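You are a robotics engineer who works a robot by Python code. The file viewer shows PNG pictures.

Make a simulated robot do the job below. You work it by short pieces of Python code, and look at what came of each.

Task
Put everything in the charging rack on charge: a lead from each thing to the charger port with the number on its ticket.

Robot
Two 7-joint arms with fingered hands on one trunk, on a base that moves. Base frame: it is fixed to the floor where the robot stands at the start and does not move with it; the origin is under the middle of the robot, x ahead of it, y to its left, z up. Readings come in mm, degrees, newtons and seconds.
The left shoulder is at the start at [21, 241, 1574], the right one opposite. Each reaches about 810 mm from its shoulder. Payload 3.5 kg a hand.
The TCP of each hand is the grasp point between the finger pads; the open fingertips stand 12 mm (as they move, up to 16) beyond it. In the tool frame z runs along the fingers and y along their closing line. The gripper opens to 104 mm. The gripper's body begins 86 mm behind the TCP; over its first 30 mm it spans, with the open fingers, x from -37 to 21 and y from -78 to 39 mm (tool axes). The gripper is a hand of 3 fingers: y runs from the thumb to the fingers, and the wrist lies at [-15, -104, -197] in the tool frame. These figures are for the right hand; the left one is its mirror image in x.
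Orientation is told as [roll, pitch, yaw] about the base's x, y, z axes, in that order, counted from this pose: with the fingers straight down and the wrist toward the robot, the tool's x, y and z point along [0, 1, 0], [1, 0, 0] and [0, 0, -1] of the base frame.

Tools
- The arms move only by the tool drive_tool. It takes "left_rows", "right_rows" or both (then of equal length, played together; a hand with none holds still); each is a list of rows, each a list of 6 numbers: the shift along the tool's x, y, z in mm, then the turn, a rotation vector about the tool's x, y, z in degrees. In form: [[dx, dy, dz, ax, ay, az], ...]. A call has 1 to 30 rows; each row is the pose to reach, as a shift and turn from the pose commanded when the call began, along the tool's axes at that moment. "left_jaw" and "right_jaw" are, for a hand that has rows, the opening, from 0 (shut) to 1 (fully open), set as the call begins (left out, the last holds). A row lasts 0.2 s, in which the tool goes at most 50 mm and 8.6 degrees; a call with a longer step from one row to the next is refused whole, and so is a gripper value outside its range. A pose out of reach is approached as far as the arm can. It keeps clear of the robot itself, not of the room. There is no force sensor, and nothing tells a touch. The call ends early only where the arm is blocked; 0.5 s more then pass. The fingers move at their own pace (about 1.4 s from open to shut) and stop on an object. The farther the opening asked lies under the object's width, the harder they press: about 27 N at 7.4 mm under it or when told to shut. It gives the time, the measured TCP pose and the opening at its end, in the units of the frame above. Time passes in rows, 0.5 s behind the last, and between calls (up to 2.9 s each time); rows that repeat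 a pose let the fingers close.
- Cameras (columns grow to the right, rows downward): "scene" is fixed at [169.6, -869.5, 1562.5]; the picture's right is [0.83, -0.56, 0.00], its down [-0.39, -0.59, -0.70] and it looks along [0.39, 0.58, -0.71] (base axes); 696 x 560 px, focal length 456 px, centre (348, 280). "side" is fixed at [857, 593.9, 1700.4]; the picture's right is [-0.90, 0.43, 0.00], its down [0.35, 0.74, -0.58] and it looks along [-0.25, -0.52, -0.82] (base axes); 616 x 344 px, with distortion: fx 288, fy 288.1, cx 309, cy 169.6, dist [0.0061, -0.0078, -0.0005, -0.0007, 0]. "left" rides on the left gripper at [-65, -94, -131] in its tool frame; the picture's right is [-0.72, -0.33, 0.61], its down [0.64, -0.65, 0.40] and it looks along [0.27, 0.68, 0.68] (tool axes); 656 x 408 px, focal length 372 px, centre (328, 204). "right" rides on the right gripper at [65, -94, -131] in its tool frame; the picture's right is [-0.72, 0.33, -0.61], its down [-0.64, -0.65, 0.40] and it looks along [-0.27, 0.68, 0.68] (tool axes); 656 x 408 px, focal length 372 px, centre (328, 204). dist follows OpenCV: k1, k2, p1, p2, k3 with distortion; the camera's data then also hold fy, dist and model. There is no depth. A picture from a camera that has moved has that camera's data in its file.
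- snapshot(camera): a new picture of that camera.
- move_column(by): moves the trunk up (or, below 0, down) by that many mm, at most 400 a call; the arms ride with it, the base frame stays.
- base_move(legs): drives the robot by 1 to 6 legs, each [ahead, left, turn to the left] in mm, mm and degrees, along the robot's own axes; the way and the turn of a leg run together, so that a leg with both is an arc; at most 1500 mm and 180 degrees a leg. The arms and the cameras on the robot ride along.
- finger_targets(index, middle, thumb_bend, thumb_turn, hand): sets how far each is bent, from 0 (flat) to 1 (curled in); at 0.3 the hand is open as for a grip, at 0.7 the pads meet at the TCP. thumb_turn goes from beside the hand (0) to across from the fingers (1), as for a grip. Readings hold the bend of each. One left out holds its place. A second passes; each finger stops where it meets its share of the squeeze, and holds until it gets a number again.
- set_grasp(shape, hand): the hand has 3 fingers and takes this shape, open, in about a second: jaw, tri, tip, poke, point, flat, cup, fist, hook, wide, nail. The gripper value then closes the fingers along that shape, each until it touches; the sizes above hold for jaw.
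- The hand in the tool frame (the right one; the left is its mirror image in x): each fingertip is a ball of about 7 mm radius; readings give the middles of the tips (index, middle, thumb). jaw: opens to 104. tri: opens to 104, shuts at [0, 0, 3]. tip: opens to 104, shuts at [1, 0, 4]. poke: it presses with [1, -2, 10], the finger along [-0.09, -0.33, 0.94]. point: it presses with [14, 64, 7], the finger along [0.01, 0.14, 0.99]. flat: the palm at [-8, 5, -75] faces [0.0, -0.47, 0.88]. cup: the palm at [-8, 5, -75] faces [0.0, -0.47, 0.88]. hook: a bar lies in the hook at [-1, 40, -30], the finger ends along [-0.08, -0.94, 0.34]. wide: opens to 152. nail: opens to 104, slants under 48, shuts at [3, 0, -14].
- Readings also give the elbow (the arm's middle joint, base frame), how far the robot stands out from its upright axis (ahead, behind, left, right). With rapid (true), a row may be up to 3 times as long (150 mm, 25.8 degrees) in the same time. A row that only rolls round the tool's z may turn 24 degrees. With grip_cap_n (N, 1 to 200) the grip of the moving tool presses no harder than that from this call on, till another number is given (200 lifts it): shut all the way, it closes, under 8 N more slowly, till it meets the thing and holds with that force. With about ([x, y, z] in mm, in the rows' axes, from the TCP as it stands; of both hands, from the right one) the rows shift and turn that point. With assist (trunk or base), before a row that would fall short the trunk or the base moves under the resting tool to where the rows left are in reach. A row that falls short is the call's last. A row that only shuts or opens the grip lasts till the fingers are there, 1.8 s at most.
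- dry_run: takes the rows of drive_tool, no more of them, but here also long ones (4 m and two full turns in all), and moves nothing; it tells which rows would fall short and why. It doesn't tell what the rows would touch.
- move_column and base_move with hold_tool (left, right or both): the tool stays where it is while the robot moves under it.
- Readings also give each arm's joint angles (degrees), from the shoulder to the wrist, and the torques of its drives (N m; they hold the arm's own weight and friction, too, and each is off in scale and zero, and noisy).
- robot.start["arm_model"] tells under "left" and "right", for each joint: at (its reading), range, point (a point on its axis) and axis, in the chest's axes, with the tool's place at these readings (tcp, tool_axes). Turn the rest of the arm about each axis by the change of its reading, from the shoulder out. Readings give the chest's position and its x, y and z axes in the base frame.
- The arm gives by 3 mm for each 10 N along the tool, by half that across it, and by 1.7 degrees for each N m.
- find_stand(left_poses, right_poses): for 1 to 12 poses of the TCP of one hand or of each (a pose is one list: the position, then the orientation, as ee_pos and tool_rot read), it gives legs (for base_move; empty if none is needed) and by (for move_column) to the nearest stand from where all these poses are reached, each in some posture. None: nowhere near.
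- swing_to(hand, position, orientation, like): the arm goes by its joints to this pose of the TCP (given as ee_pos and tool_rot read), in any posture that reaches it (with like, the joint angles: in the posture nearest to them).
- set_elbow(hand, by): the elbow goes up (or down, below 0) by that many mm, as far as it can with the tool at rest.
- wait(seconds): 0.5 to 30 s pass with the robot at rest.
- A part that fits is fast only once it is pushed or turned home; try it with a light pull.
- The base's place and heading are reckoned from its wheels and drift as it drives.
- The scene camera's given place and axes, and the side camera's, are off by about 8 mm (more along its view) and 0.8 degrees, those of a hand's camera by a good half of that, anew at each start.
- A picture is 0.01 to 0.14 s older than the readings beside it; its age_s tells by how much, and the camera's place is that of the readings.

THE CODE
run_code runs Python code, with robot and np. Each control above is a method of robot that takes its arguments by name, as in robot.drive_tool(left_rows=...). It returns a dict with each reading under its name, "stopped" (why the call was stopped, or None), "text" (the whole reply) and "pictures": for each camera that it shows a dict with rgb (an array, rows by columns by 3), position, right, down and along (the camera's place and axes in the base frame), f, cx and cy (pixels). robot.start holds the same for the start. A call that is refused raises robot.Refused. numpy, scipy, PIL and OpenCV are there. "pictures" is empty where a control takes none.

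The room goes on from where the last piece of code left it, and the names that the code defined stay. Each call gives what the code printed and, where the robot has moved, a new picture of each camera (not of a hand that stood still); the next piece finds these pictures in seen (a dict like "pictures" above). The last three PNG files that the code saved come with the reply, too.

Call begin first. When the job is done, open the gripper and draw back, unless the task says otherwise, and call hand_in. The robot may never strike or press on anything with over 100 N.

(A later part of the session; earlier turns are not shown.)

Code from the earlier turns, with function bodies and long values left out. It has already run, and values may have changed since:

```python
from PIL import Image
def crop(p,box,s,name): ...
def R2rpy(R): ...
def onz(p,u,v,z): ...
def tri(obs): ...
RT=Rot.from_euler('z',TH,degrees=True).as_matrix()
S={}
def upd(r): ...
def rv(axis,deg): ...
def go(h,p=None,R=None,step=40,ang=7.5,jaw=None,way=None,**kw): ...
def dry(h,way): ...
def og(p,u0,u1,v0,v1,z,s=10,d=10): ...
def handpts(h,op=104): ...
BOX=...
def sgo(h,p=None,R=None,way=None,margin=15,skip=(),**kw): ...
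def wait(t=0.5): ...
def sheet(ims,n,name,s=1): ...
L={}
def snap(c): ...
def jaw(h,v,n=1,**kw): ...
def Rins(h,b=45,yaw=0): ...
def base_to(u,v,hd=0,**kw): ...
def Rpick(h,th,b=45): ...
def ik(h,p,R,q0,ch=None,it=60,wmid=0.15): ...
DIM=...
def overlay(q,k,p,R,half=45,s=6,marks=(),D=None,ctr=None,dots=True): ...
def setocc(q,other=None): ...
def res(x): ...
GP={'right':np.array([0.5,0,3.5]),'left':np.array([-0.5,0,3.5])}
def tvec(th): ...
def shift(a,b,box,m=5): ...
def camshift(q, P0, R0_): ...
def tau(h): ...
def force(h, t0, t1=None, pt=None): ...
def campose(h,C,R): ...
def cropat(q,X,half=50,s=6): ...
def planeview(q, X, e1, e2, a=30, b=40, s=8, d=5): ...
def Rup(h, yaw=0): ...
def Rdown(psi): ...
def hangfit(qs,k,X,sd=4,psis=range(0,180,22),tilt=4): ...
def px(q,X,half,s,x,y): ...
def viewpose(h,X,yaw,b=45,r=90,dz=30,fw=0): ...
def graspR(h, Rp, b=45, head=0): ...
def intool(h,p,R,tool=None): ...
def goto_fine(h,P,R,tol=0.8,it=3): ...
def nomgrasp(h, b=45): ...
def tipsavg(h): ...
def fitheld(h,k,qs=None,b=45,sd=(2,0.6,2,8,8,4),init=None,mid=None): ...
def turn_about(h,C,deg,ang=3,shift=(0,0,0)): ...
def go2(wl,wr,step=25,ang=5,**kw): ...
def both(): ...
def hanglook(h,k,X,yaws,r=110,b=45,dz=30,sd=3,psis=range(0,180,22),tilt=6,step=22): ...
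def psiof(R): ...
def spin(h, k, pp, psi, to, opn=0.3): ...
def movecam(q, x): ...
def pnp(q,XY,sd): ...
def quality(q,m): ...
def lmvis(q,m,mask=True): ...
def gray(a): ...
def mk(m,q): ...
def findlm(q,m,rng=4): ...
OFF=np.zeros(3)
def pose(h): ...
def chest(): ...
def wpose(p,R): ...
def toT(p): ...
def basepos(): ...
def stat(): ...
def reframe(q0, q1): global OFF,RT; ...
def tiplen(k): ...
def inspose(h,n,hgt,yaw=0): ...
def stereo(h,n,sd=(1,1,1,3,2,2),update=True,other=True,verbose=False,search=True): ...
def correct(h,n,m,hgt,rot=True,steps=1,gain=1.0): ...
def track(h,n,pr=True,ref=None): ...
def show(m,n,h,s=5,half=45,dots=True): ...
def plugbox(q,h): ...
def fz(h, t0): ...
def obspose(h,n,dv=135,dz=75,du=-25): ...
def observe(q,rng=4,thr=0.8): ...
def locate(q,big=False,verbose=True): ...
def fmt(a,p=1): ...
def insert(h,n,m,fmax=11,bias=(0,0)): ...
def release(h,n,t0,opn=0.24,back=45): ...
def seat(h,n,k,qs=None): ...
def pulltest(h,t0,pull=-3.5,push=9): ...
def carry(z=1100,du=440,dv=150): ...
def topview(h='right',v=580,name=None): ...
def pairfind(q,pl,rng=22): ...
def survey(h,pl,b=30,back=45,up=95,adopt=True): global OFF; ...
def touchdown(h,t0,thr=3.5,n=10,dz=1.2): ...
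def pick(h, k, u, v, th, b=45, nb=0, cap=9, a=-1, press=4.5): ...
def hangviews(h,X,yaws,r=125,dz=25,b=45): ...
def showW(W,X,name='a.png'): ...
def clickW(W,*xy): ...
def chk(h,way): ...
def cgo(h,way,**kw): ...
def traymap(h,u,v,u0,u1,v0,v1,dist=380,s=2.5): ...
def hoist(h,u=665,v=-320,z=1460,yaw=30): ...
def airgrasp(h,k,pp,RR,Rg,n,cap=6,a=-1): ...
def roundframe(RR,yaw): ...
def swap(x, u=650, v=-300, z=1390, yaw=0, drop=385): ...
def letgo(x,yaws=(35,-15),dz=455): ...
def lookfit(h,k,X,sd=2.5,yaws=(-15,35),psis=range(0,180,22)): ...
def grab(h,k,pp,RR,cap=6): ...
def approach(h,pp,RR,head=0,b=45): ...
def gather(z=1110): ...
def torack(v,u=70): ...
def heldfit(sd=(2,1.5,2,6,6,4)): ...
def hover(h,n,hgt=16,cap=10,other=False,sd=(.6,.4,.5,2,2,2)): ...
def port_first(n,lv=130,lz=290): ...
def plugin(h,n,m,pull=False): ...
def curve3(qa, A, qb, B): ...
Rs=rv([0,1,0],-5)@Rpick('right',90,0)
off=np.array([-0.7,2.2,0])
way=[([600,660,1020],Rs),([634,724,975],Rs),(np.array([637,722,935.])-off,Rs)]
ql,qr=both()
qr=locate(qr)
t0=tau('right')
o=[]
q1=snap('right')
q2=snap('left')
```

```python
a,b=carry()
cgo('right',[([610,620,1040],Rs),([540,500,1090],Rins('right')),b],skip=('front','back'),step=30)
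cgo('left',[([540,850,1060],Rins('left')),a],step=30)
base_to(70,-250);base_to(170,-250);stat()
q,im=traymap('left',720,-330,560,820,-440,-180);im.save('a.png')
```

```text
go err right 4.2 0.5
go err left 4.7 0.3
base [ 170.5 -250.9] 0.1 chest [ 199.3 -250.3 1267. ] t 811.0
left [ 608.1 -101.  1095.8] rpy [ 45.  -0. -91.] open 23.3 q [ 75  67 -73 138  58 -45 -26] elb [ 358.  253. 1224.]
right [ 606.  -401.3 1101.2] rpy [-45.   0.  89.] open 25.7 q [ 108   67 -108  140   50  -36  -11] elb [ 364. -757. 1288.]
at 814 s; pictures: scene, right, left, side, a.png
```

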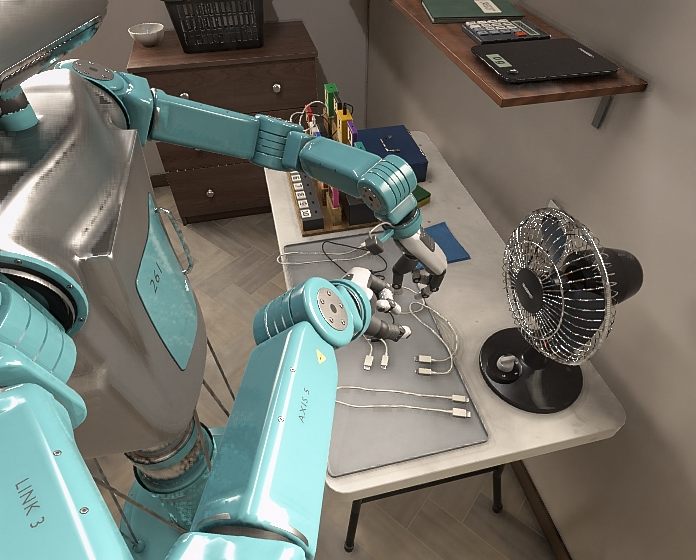

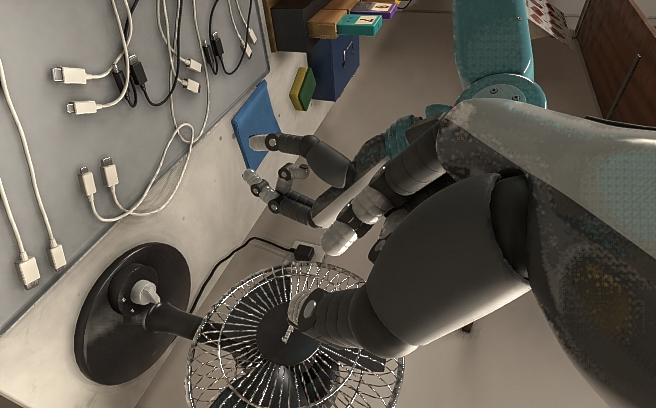

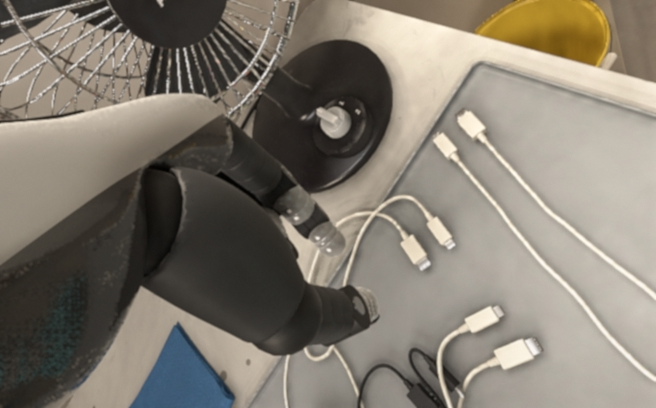

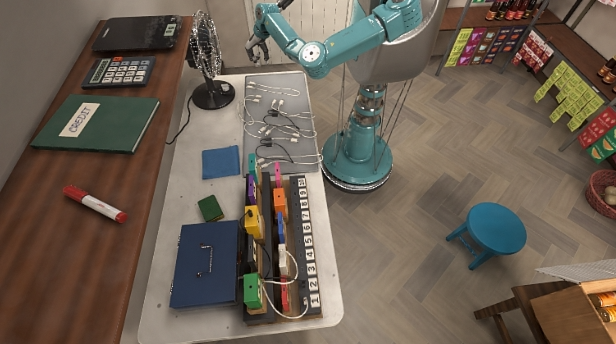

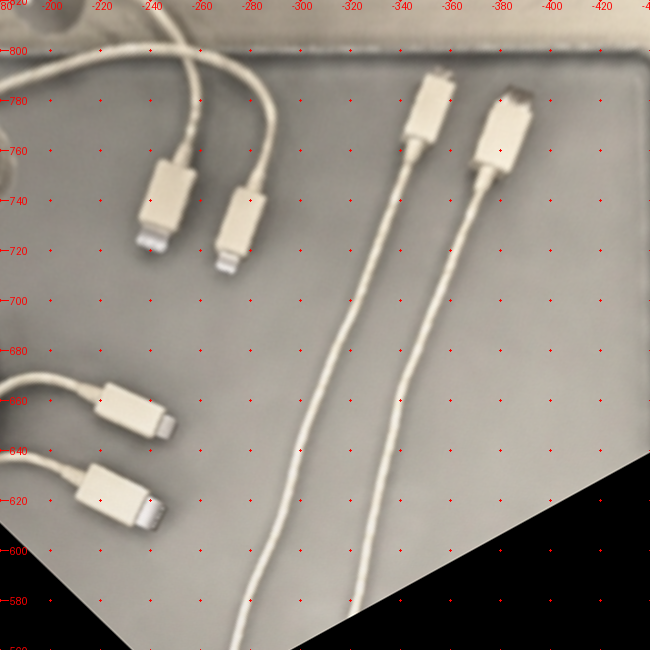

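```python
qs_=snap('scene');qr=snap('right');ql=snap('left')
print('hub',tri([(qs_,528,290),(qr,280,338)]))
print('knob',tri([(qs_,508,360),(qr,148,293),(ql,330,118)]))
for px in[(253,140),(300,190),(360,165),(392,90),(350,42),(290,65)]: print(onz(ql,*px,752).round())
R=Rpick('left',-20,0);p=np.array([776,-352,752.]);X=p+handpts('left',25)@R.T;print(X.round())
print(dry('left',[([700,-330,950],R),(p+[0,0,90],R),(p,R)]))
qsd=snap('side');crop(qsd,(160,0,330,130),5,'a.png');crop(qs_,(460,190,660,430),3.5,'b.png')
```

```text
hub (array([ 884.6, -311.8,  994.5]), [6.9, 6.9])
knob (array([ 896.6, -311. ,  786.2]), [6.7, 5.7, 4.3])
[1024. -240.  752.]
[ 903. -224.  752.]
[ 849. -289.  752.]
[ 869. -381.  752.]
[ 965. -415.  752.]
[1040. -356.  752.]
[[ 791. -327.  742.]
 [ 775. -321.  742.]
 [ 766. -379.  742.]
 [ 810. -328.  782.]
 [ 761. -310.  782.]
 [ 766. -379.  792.]
 [ 809. -323.  838.]
 [ 755. -303.  838.]
 [ 769. -432.  838.]
 [ 715. -413.  838.]
 [ 824. -469.  883.]
 [ 798. -481.  883.]
 [ 812. -444.  863.]
 [ 805. -463.  912.]
 [ 684. -429.  949.]
 [ 769. -460.  949.]
 [ 711. -488.  949.]
 [ 741. -403.  949.]]
left hand would fall short: row 1, 2, 3 (row 1: the arm would meet the other arm; short by 34.0 mm and 32.0 degrees; no clear posture reaches the last pose from here; it does with the base 0.0 mm ahead and -100.0 to the left and the trunk moved by -300.0; with assist the robot looks for a place from which the rows are in reach)
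left fingertips at the last pose, as now bent (base frame): [[590.0, -595.0, 750.0], [568.0, -606.0, 802.0], [565.0, -623.0, 751.0]]
at 814 s; pictures: scene, side, a.png, b.png
```

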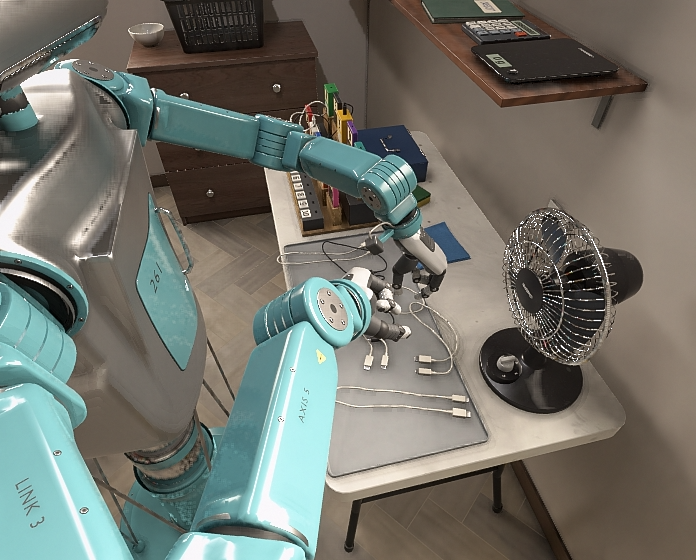

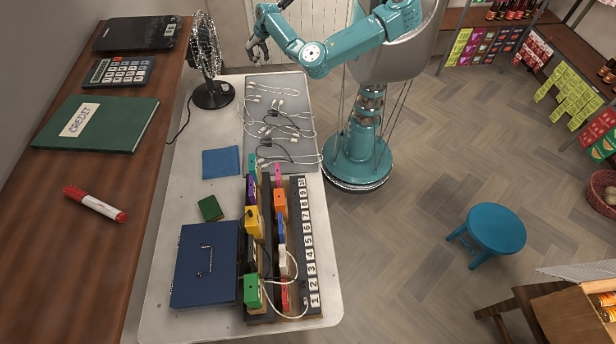

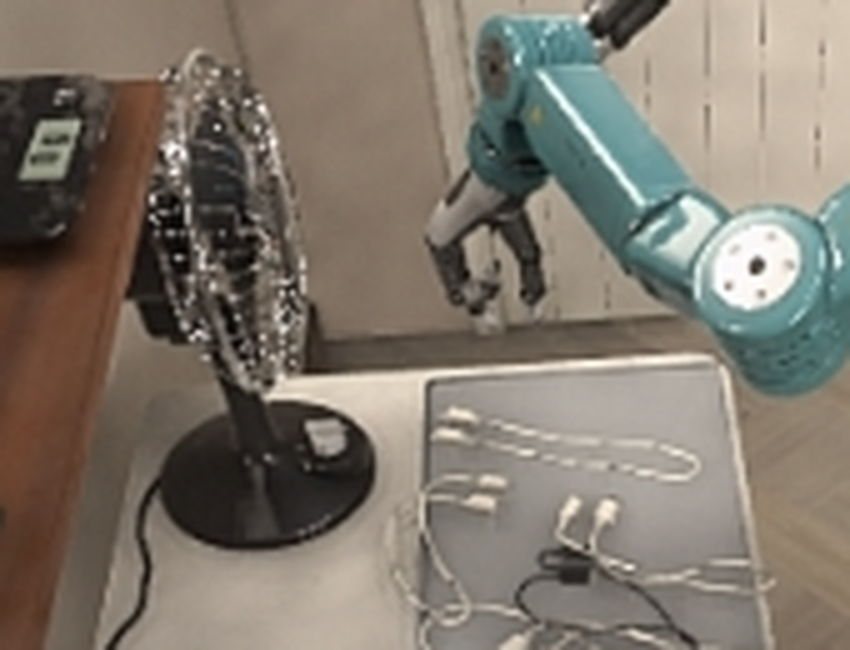

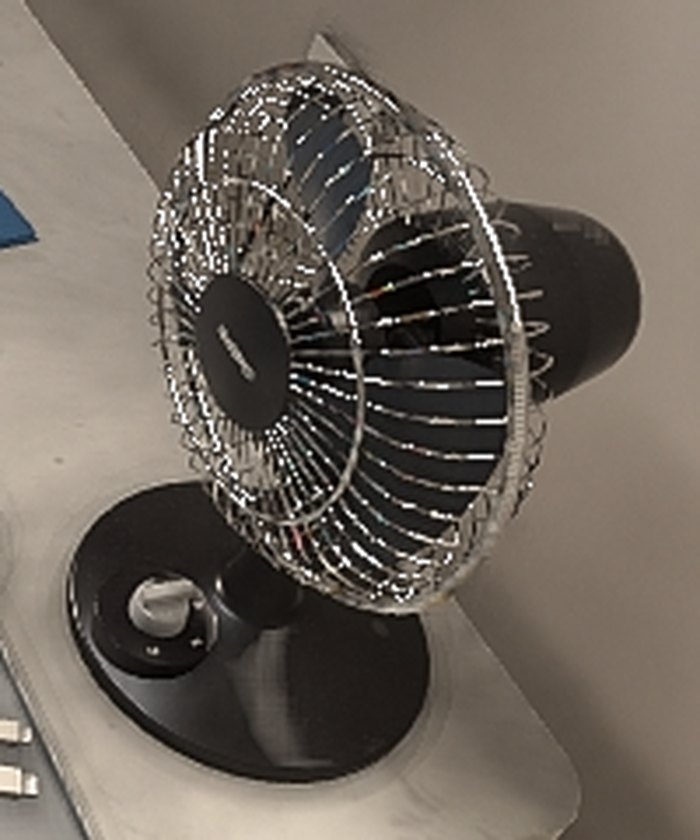

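```python
BOX[5]=('fan',[845,-470,0],[1100,-130,1160])
def toB(p,R): return [float(x) for x in list(RT@(np.array(p)-OFF))+list(R2rpy(RT@R))]
R=Rpick('left',-20,0);p=np.array([776,-352,752.])
print(robot.find_stand(left_poses=[toB(p,R),toB(p+[-30,10,90],R)]))
```

```text
{'stopped': None, 'text': 'legs: [[75.0, -75.0, 0.0], [0.0, 0.0, -15.0]]\nby: -200.0', 'legs': [[75.0, -75.0, 0.0], [0.0, 0.0, -15.0]], 'by': -200.0, 'pictures': {}}
at 814 s; pictures: scene, side
```

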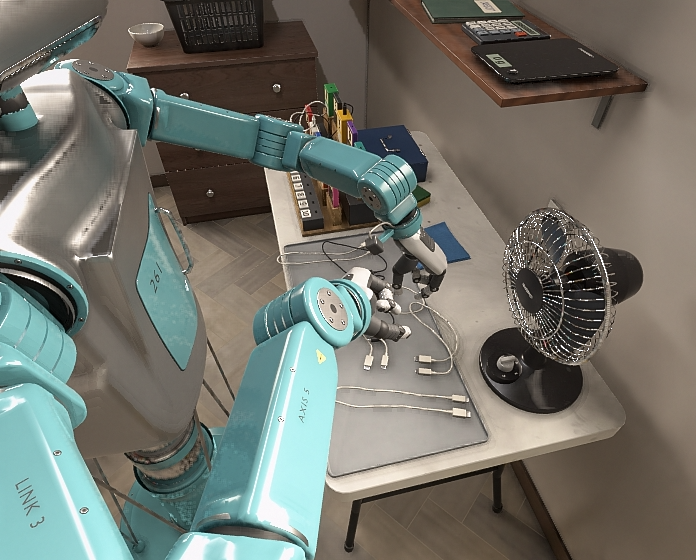

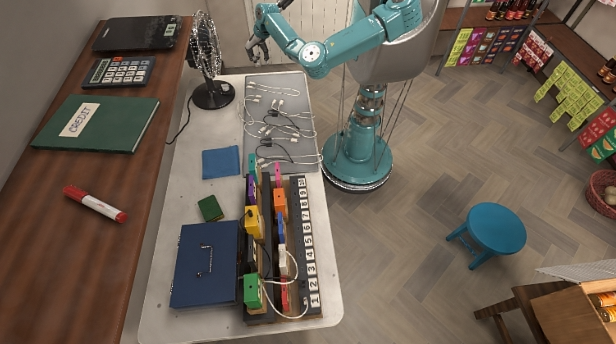

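```python
def reach(h,p,R,bu,bv,cz,q0=None):
    ch=(np.array([bu+30,bv,cz]),chest()[1]);q0=q0 or {'left':[75,67,-73,138,58,-45,-26],'right':[75,67,-73,138,58,-45,-26]}[h]
    q,e,mg,el=ik(h,p,R,q0,ch,it=80);return round(e,1),round(mg),q.round().astype(int).tolist(),el.round().tolist()
for bu,bv,cz in[(170,-330,1267),(200,-400,1267),(200,-400,1170),(200,-480,1267),(200,-480,1170),(170,-550,1220)]:
    print('L',bu,bv,cz,reach('left',p,R,bu,bv,cz))
for bu,bv,cz in[(200,-250,1267),(200,-250,1170),(200,-100,1170),(200,-350,1170)]:
    print('R',bu,bv,cz,reach('right',[766,-381,752],Rpick('right',-20,0),bu,bv,cz))
print({k:v for k,v in S.items() if 'stand' in k or 'out' in k})
```

```text
L 170 -330 1267 (np.float64(192.7), 0, [60, -23, -37, 2, -20, -77, 120], [456.0, -223.0, 1131.0])
L 200 -400 1267 (np.float64(77.2), 0, [58, -23, -36, 4, -20, -74, 117], [482.0, -292.0, 1123.0])
L 200 -400 1170 (np.float64(54.3), 0, [67, -23, -46, 7, -5, -83, 112], [497.0, -296.0, 1060.0])
L 200 -480 1267 (np.float64(26.2), 3, [59, -18, -36, 5, -18, -69, 112], [491.0, -350.0, 1119.0])
L 200 -480 1170 (np.float64(0.0), 15, [56, -8, -47, 41, -5, -95, 105], [492.0, -299.0, 997.0])
L 170 -550 1220 (np.float64(10.3), 17, [58, -6, -41, 24, -8, -77, 102], [471.0, -358.0, 1056.0])
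R 200 -250 1267 (np.float64(249.7), 0, [65, -18, -112, 2, 76, -87, -172], [487.0, -372.0, 1118.0])
R 200 -250 1170 (np.float64(174.6), 0, [78, -7, -110, 29, 79, -97, -172], [531.0, -425.0, 1074.0])
R 200 -100 1170 (np.float64(191.5), 0, [81, 8, -120, 35, 85, -89, -172], [540.0, -360.0, 1082.0])
R 200 -350 1170 (np.float64(176.1), 0, [80, -14, -110, 30, 83, -97, -172], [523.0, -490.0, 1084.0])
{'stands out': [581.0, 240.0, 350.0, 571.0], 'left hand out of reach, approached as far as the arm can': 'row 1', "left joints allow a turn about the tool's z of": [80.0, -80.0], "right joints allow a turn about the tool's z of": [10.0, -240.0], 'right hand out of reach, approached as far as the arm can': 'row 27 (row 27: joint 4 at its end (1 is at the shoulder); short by 5.0 mm and 0.0 degrees)'}
at 814 s; pictures: none, as the robot has not moved
```

```python
a,b=carry(1130,440,170)
cgo('left',[a],step=30)
base_to(200,-510);upd(robot.move_column(by=-100));stat()
b=carry(1050,420,260)[1];cgo('right',[b],step=30)
R=Rpick('left',-20,0)
way=[([660,-350,980],Rpick('left',-60,10)),([700,-350,880],Rpick('left',-20,15))]
print(dry('left',way+[([750,-340,800],R),([776,-352,750],R)]))
```

```text
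base [ 199.3 -506.7] 0.4 chest [ 259.2 -509.7 1169. ] t 821.2
left [ 638.3 -338.4 1031.2] rpy [ 45.  -0. -90.] open 23.3 q [ 58  68 -40 144  67 -56 -33] elb [ 391.    4. 1099.]
right [ 640.2 -660.1  994. ] rpy [-44.   0.  90.] open 25.7 q [ 77  69 -71 144  54 -48 -21] elb [  408. -1021.  1124.]
go err right 99.0 0.8
left hand would fall short: row 1 (row 1: joint 4 at its end (1 is at the shoulder); short by 53.0 mm and 124.0 degrees; another posture of the arm reaches the last pose; with assist the robot looks for a place from which the rows are in reach)
left fingertips at the last pose, as now bent (base frame): [[593.0, -595.0, 748.0], [572.0, -605.0, 800.0], [568.0, -622.0, 749.0]]
at 822 s; pictures: scene, right, left, side
```

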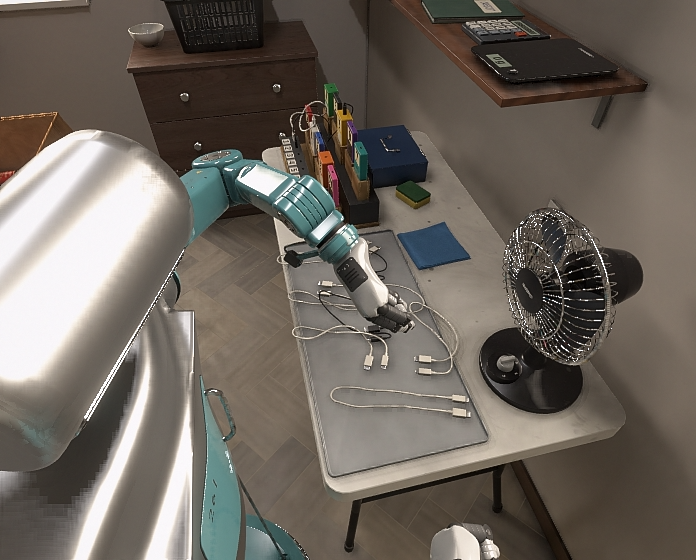

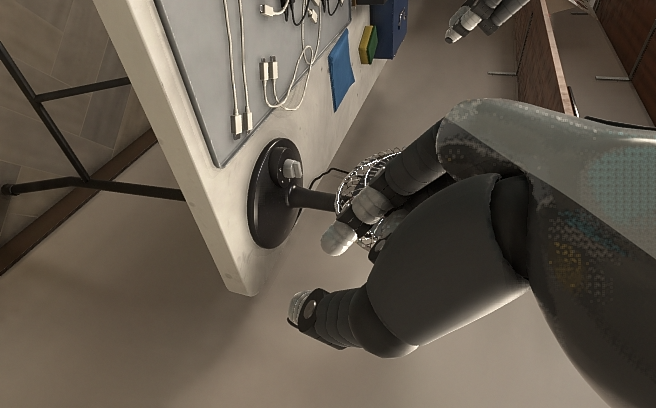

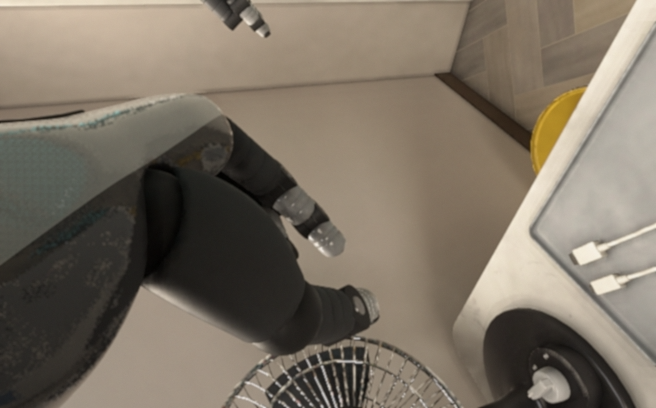

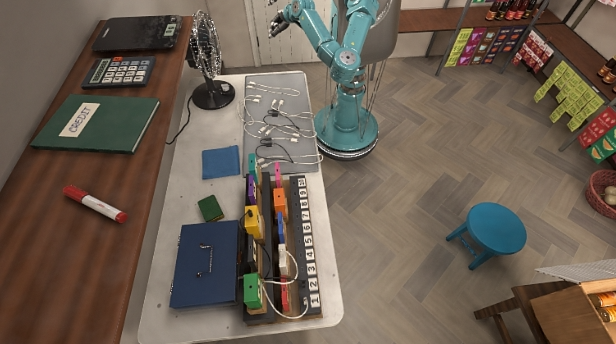

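```python
way=[([690,-380,1010],Rins('left')),([710,-380,960],Rpick('left',-130,0)),([710,-360,920],Rpick('left',-70,10)),([700,-350,880],Rpick('left',-20,15))]
print(dry('left',way+[([750,-340,800],R),([776,-352,750],R)]))
cgo('left',way,step=30);wait(.5);stat()
q=setocc(snap('left'));og(q,700,820,-420,-260,751,4,20).save('a.png')
```

```text
every row is in reach
left fingertips at the last pose, as now bent (base frame): [[593.0, -595.0, 748.0], [572.0, -605.0, 800.0], [568.0, -622.0, 749.0]]
go err left 3.3 0.5
base [ 199.5 -506.8] 0.4 chest [ 257.6 -509.7 1168.1] t 829.0
left [ 701.6 -348.   881.6] rpy [-15.   0.  70.] open 23.3 q [  82   28  -89  112   42 -115  152] elb [ 544. -149. 1080.]
right [ 638.4 -681.4 1003.2] rpy [-44.  -0.  90.] open 25.7 q [ 78  74 -70 144  62 -44 -27] elb [  382. -1036.  1139.]
at 829 s; pictures: scene, left, side, a.png
```

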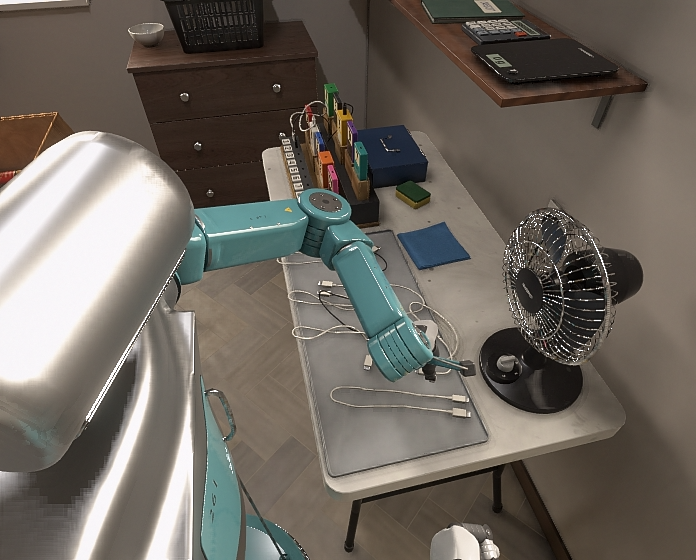

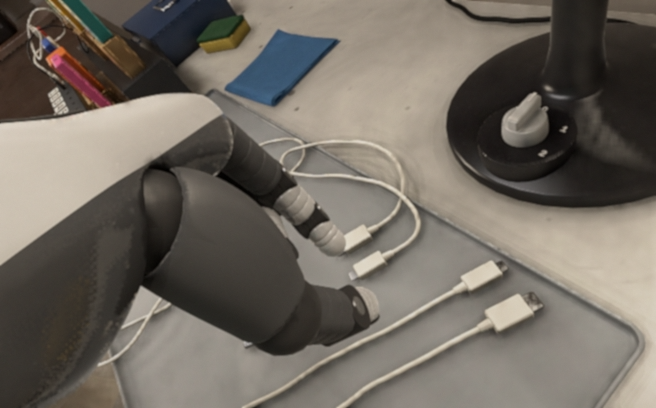

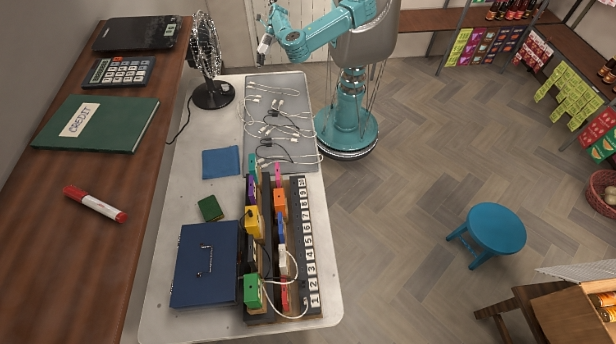

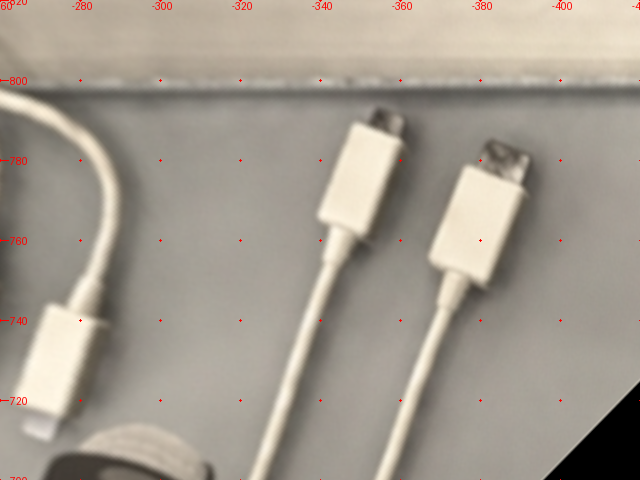

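```python
o=pick('left','C',775,-350,-20,b=0,nb=-1,cap=8);sheet(o,3,'a.png')
```

```text
plug [ 774.  -349.8  747.9] -20.9 3.15 0.4 85
plug [ 774.4 -347.7  747.9] -20.9 2.68 0.41 67
touch [0.7 4.1 3.0] 6.8
touch [0.1 0.9 1.1] 5.0
16.4 [[-1.4, 12.0, 3.1], [8.1, -3.5, -59.7], [-1.8, -12.1, 2.0]]
held left offs(a,w,n) [ 1.9 -0.7  2.3] rot [-0.5 -1.4 -0.9] 2.89 0.43 55 [0.4 0.9 1.2 2.3 2.6 1.9]
at 844 s; pictures: scene, left, side, a.png
```

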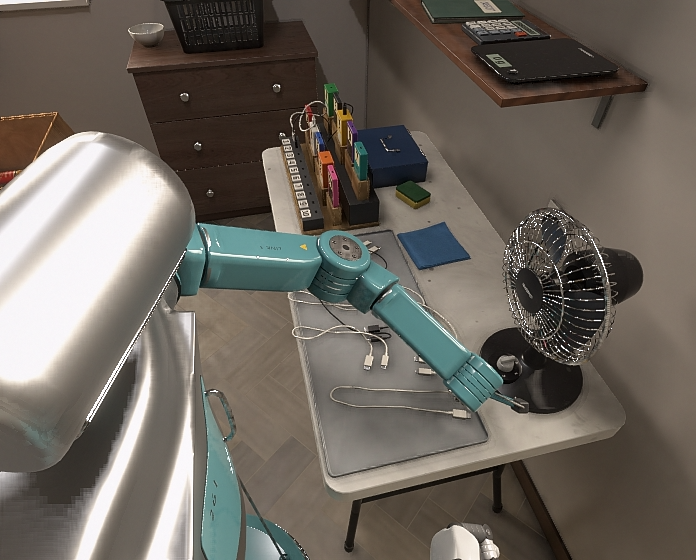

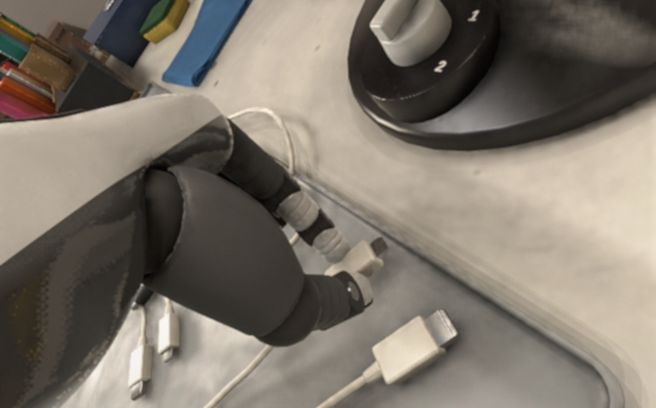

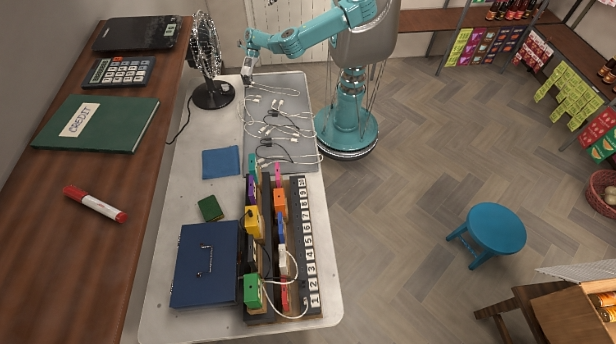

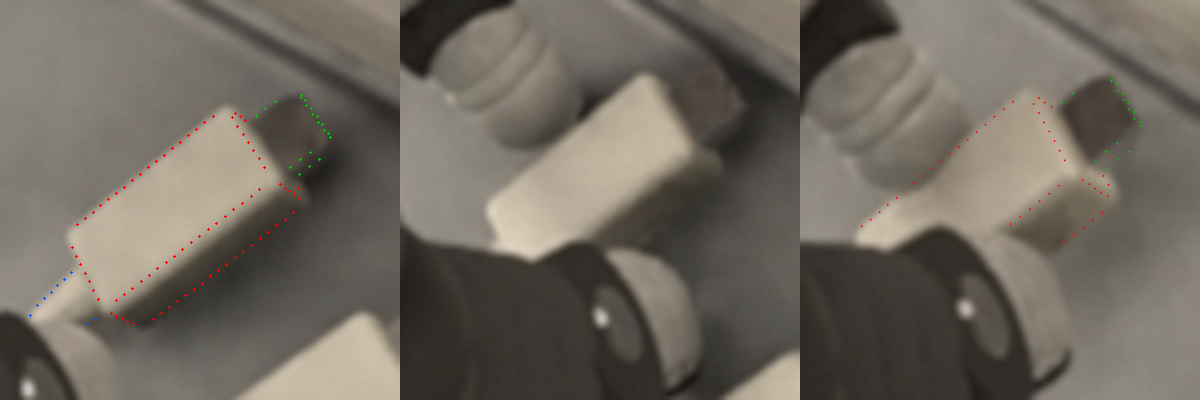

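```python
p,R=pose('left')
cgo('left',[(p+[-15,0,60],R),([735,-420,900],Rpick('left',-55,15))],step=22,skip=('table',))
upd(robot.move_column(by=100));base_to(150,-400);stat()
way=[([670,-350,1070],Rpick('left',-60,70)),([665,-380,1220],Rup('left',30)),([665,-380,1460],Rup('left',30))]
cgo('left',way,step=18,ang=6);wait(1.5);print(S['left_fingertips'])
X=np.array([665,-380,1460-523.])
W=hangviews('right',X,(15,-40));showW(W,X)
```

```text
base [ 151.5 -406.1] 0.5 chest [ 183.7 -401.8 1266.6] t 849.9
left [ 686.6 -312.3  998.8] rpy [-15.  -0.  35.] open 16.4 q [  54   18  -55  104   13 -103   92] elb [ 437.  -92. 1086.]
right [ 591.5 -572.8 1102.8] rpy [-44.  -0.  90.] open 25.7 q [ 58  68 -51 138  65 -50 -35] elb [ 324. -913. 1198.]
[[-0.6, 10.9, 4.5], [8.1, -3.5, -59.7], [-1.3, -11.7, 2.7]]
go err right 3.3 0.3
at 867 s; pictures: scene, right, left, side, a.png
```

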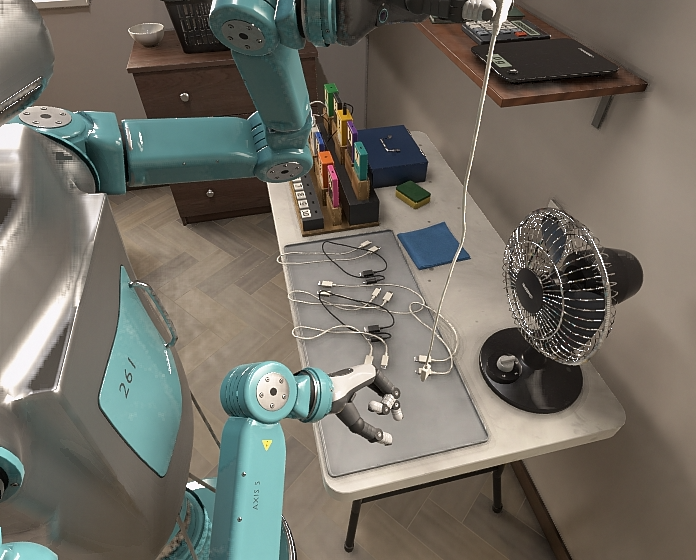

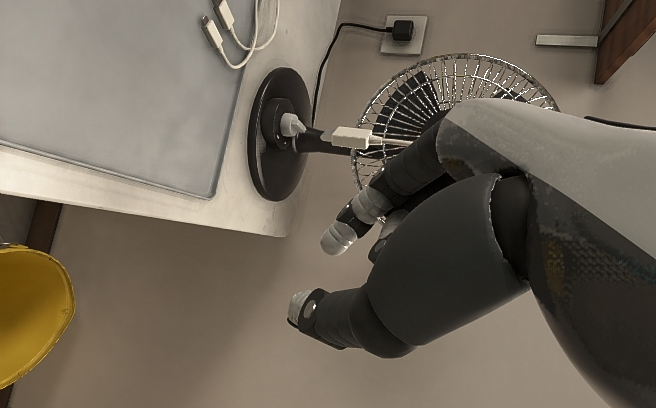

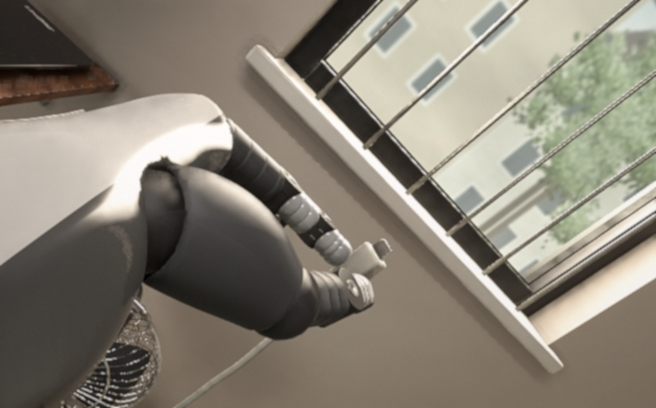

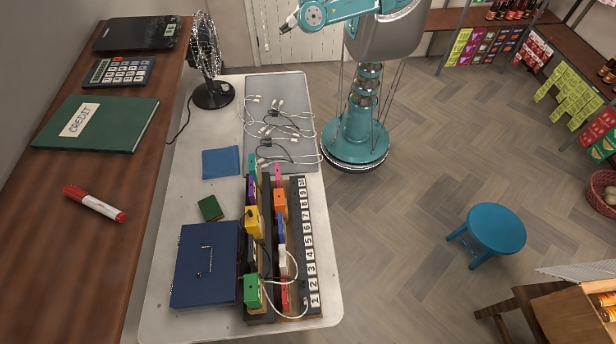

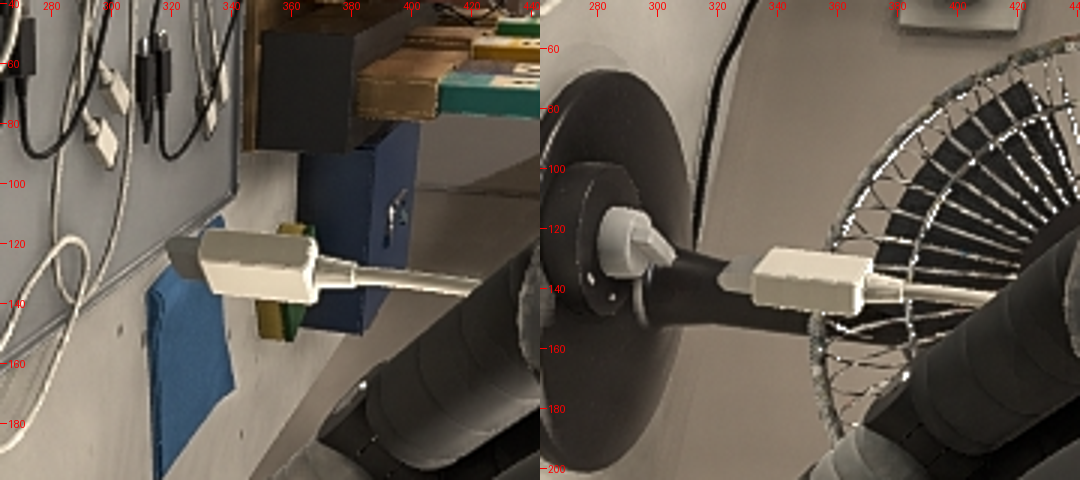

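```python
X,e=clickW(W,(258,265),(812,282));print(X,e)
pp,RR=hangfit(W,'A',X,sd=2);o=[overlay(q,'A',pp,RR,45,4) for q in W];print(psiof(RR)-90)
sheet(o,2,'a.png')
```

```text
[ 668.5 -388.9  937.6] [0.8, 0.8]
hang [ 668.7 -388.7  938.1] axis [0.01, -0.0, -1.0] psi 43.2 [(44, np.float64(4.99)), (66, np.float64(4.92)), (22, np.float64(4.92))] 0.41 [0.1 0.1 0.1 0.6 0.3 0.6]
-46.82189456700798
at 867 s; pictures: a.png
```

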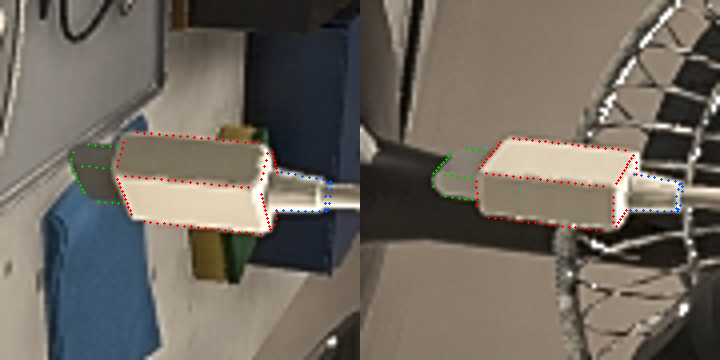

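```python
def canreach(h,pp,RR):
    yaw=psiof(RR)-90;Rg,n=graspR(h,RR,45,0);Pg=pp-Rg@GP[h]
    t=dry(h,[viewpose(h,pp,yaw,r=95,dz=10,fw=25),(Pg-60*n-50*Rg[:,1],Rg),(Pg-55*n,Rg),(Pg,Rg)]);return 'every row is in reach' in t
def grab(h,k,pp,RR,cap=6):
    s=1 if h=='right' else -1;o=[]
    if k=='R': RR=roundframe(RR,s*10)
    yaw=psiof(RR)-90
    if not(-58<s*yaw<68 and canreach(h,pp,RR)):
        psi=psiof(RR);y0=(psi+90)%180-90;to=s*65 if s*y0>-25 else -s*45;print('spin from',y0,'to',to)
        sgo(h,way=[viewpose(h,pp,y0,r=105)]);spin(h,k,pp,psi,to)
        sgo(h,way=[(pp-70*tvec(to)-s*70*tvec(to+90),Rins(h,45,to-s*15 if s*to>0 else to+s*15))],step=20)
        pp,RR,o=lookfit(h,k,pp,3,psis=[to%180-20,to%180,to%180+20]);yaw=psiof(RR)-90
    jaw(h,(2*DIM[k]['hw']+15)/104);sgo(h,way=[viewpose(h,pp,yaw,r=95,dz=10,fw=25)]);Rg,n=approach(h,pp,RR)
    return o+airgrasp(h,k,pp,RR,Rg,n,cap=cap)
print(canreach('right',pp,RR))
o=grab('right','A',pp,RR);sheet(o,len(o),'a.png');stat()
```

```text
True
moved [1.8 -0.3 -1.0] off [-0.8 0.1 -2.8] 4.11 0.25
11.8 [[0.9, 12.8, 3.5], [-7.8, -2.2, -57.7], [-0.2, -13.6, 3.6]]
base [ 151.3 -405.8] 0.5 chest [ 182.9 -402.3 1267.3] t 876.9
left [ 663.5 -378.5 1459.8] rpy [-90.  -0.  30.] open 9.0 q [ 79  13 -31 120  22 -86 125] elb [ 493. -109. 1208.]
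right [ 666.9 -384.6  940.3] rpy [-46.  -0.  43.] open 11.8 q [ 48   3 -72  92 -12 -86  13] elb [ 414. -627. 1051.]
at 877 s; pictures: scene, right, side, a.png
```

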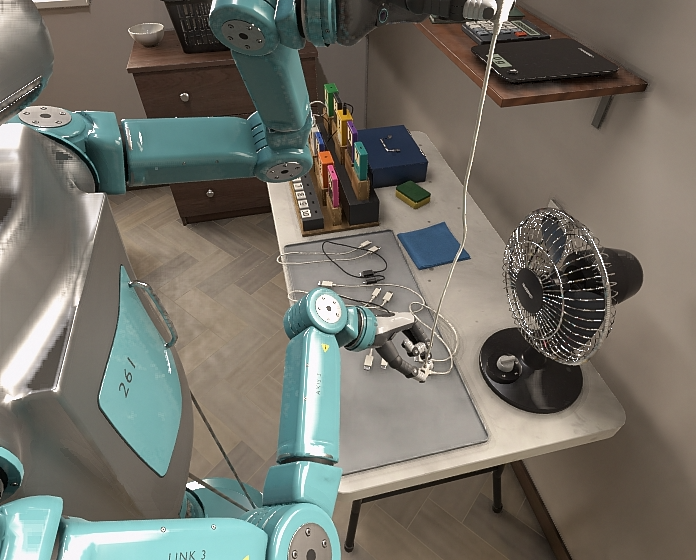

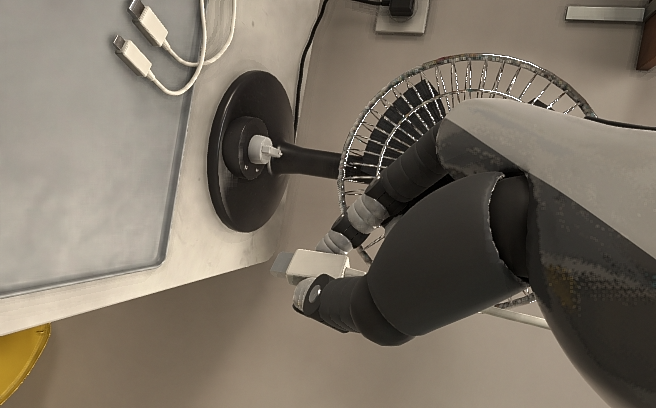

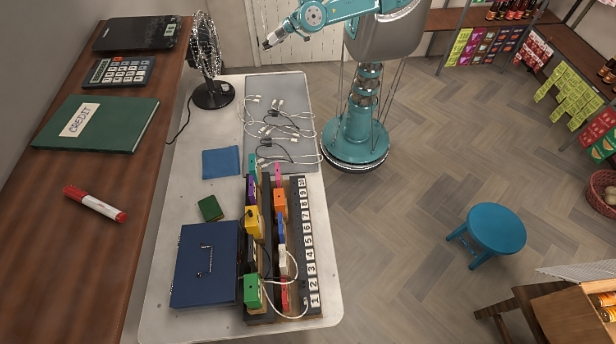

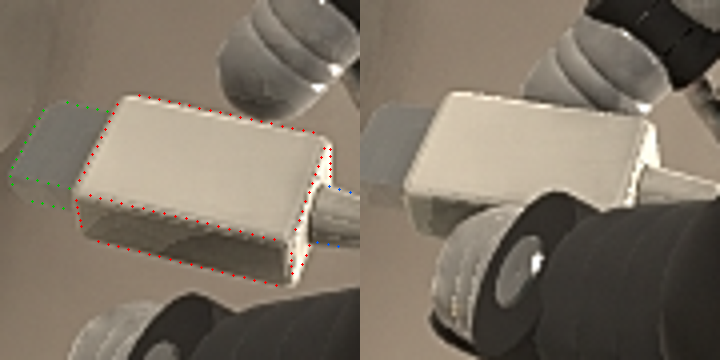

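```python
swap('left',u=650,v=-380,yaw=0)
W,X=letgo('left');print(X)
```

```text
go2 err right 6.452216748884125
0.0 11.9
go err left 3.2 0.3
[ 662.5 -355.1  931.7]
at 903 s; pictures: scene, right, left, side, a.png
```

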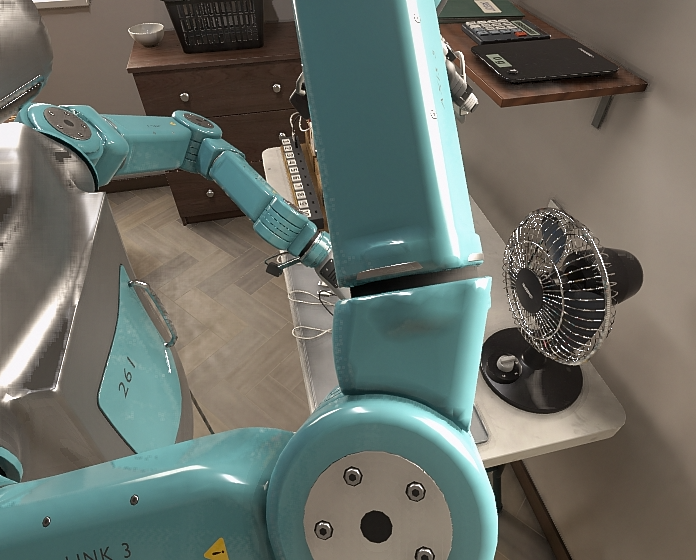

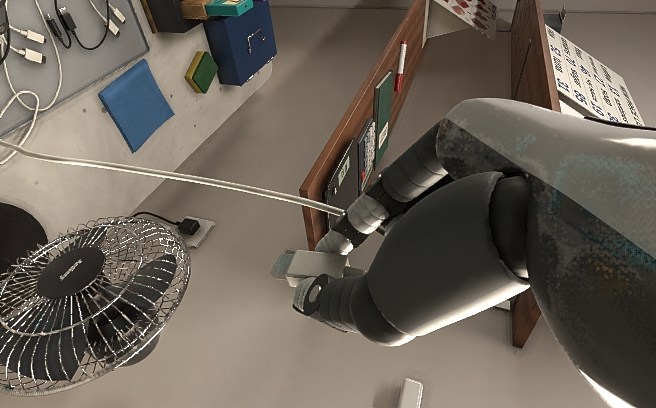

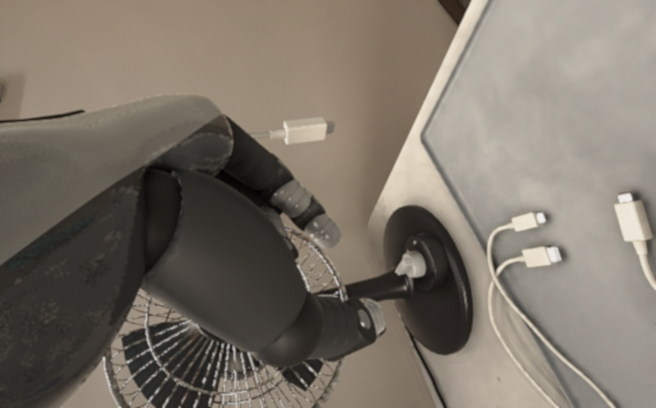

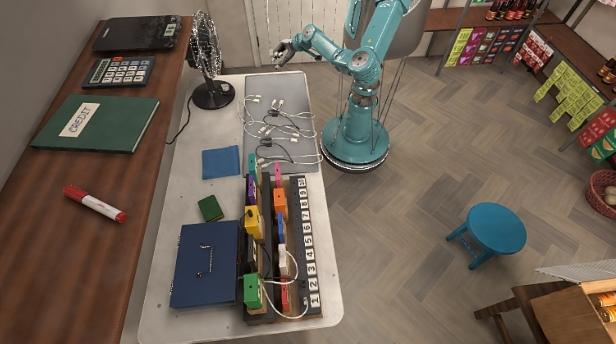

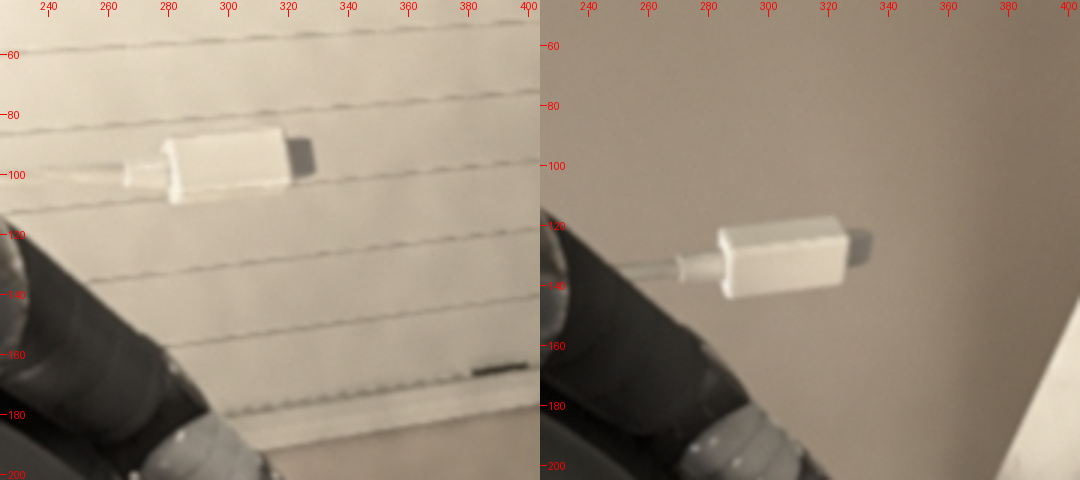

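```python
X,e=clickW(W,(228,166),(785,258));print(X,e)
pp,RR=hangfit(W,'C',X,sd=2,tilt=6);o=[overlay(q,'C',pp,RR,45,4) for q in W];print(psiof(RR)-90,canreach('left',pp,RR))
sheet(o,2,'a.png')
```

```text
[ 646.8 -336.1  944.8] [0.1, 0.1]
hang [ 646.9 -336.7  945.2] axis [-0.02, 0.01, -1.0] psi 10.2 [(22, np.float64(3.09)), (0, np.float64(3.07)), (176, np.float64(3.06))] 0.28 [0.1 0.1 0.1 1.9 0.7 0.4]
-79.7508226660555 False
at 903 s; pictures: scene, side, a.png
```

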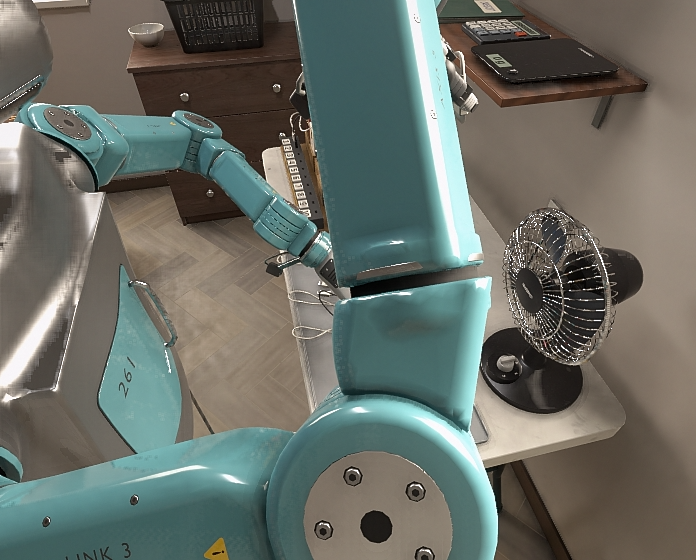

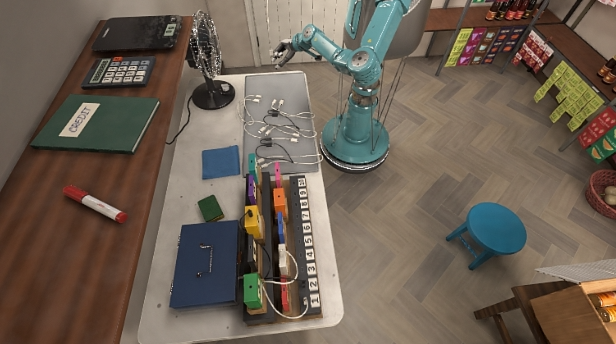

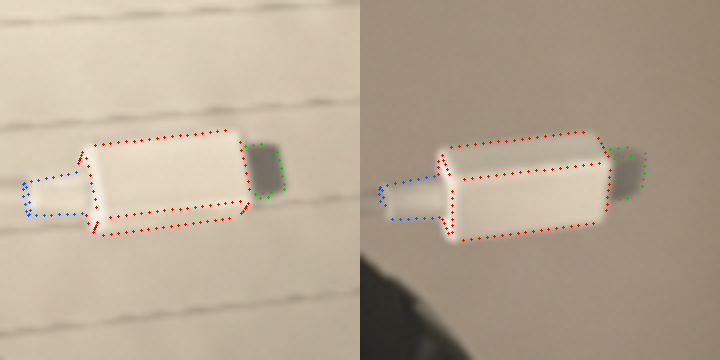

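```python
o=grab('left','C',pp,RR);sheet(o,len(o),'a.png');stat()
```

```text
spin from 10.249177333944502 to -65
go err left 3.4 0.3
spin grip 5.3
go err left 3.1 0.7
hang [ 646.6 -336.4  944.7] axis [0.04, -0.01, -1.0] psi 113.5 [(115, np.float64(2.96)), (135, np.float64(2.89)), (95, np.float64(2.85))] 0.52 [0.1 0.1 0.1 1.1 0.4 0.9]
moved [0.4 -0.3 -0.1] off [0.9 -0.9 0.2] 2.62 0.55
3.1 [[-0.4, 6.1, 4.3], [7.8, -1.6, -58.6], [-0.2, -12.8, 3.2]]
base [ 151.3 -405.8] 0.5 chest [ 183.1 -402.3 1266.8] t 935.1
left [ 644.  -338.2  947.2] rpy [ 47.  -1. -67.] open 3.1 q [ 52  32 -79 117   2 -64   7] elb [ 403.  -23. 1088.]
right [ 650.8 -377.4 1387.9] rpy [-45.   0.  90.] open 11.9 q [107  12 -50  91  72 -86 -28] elb [ 492. -684. 1346.]
at 935 s; pictures: scene, left, side, a.png
```

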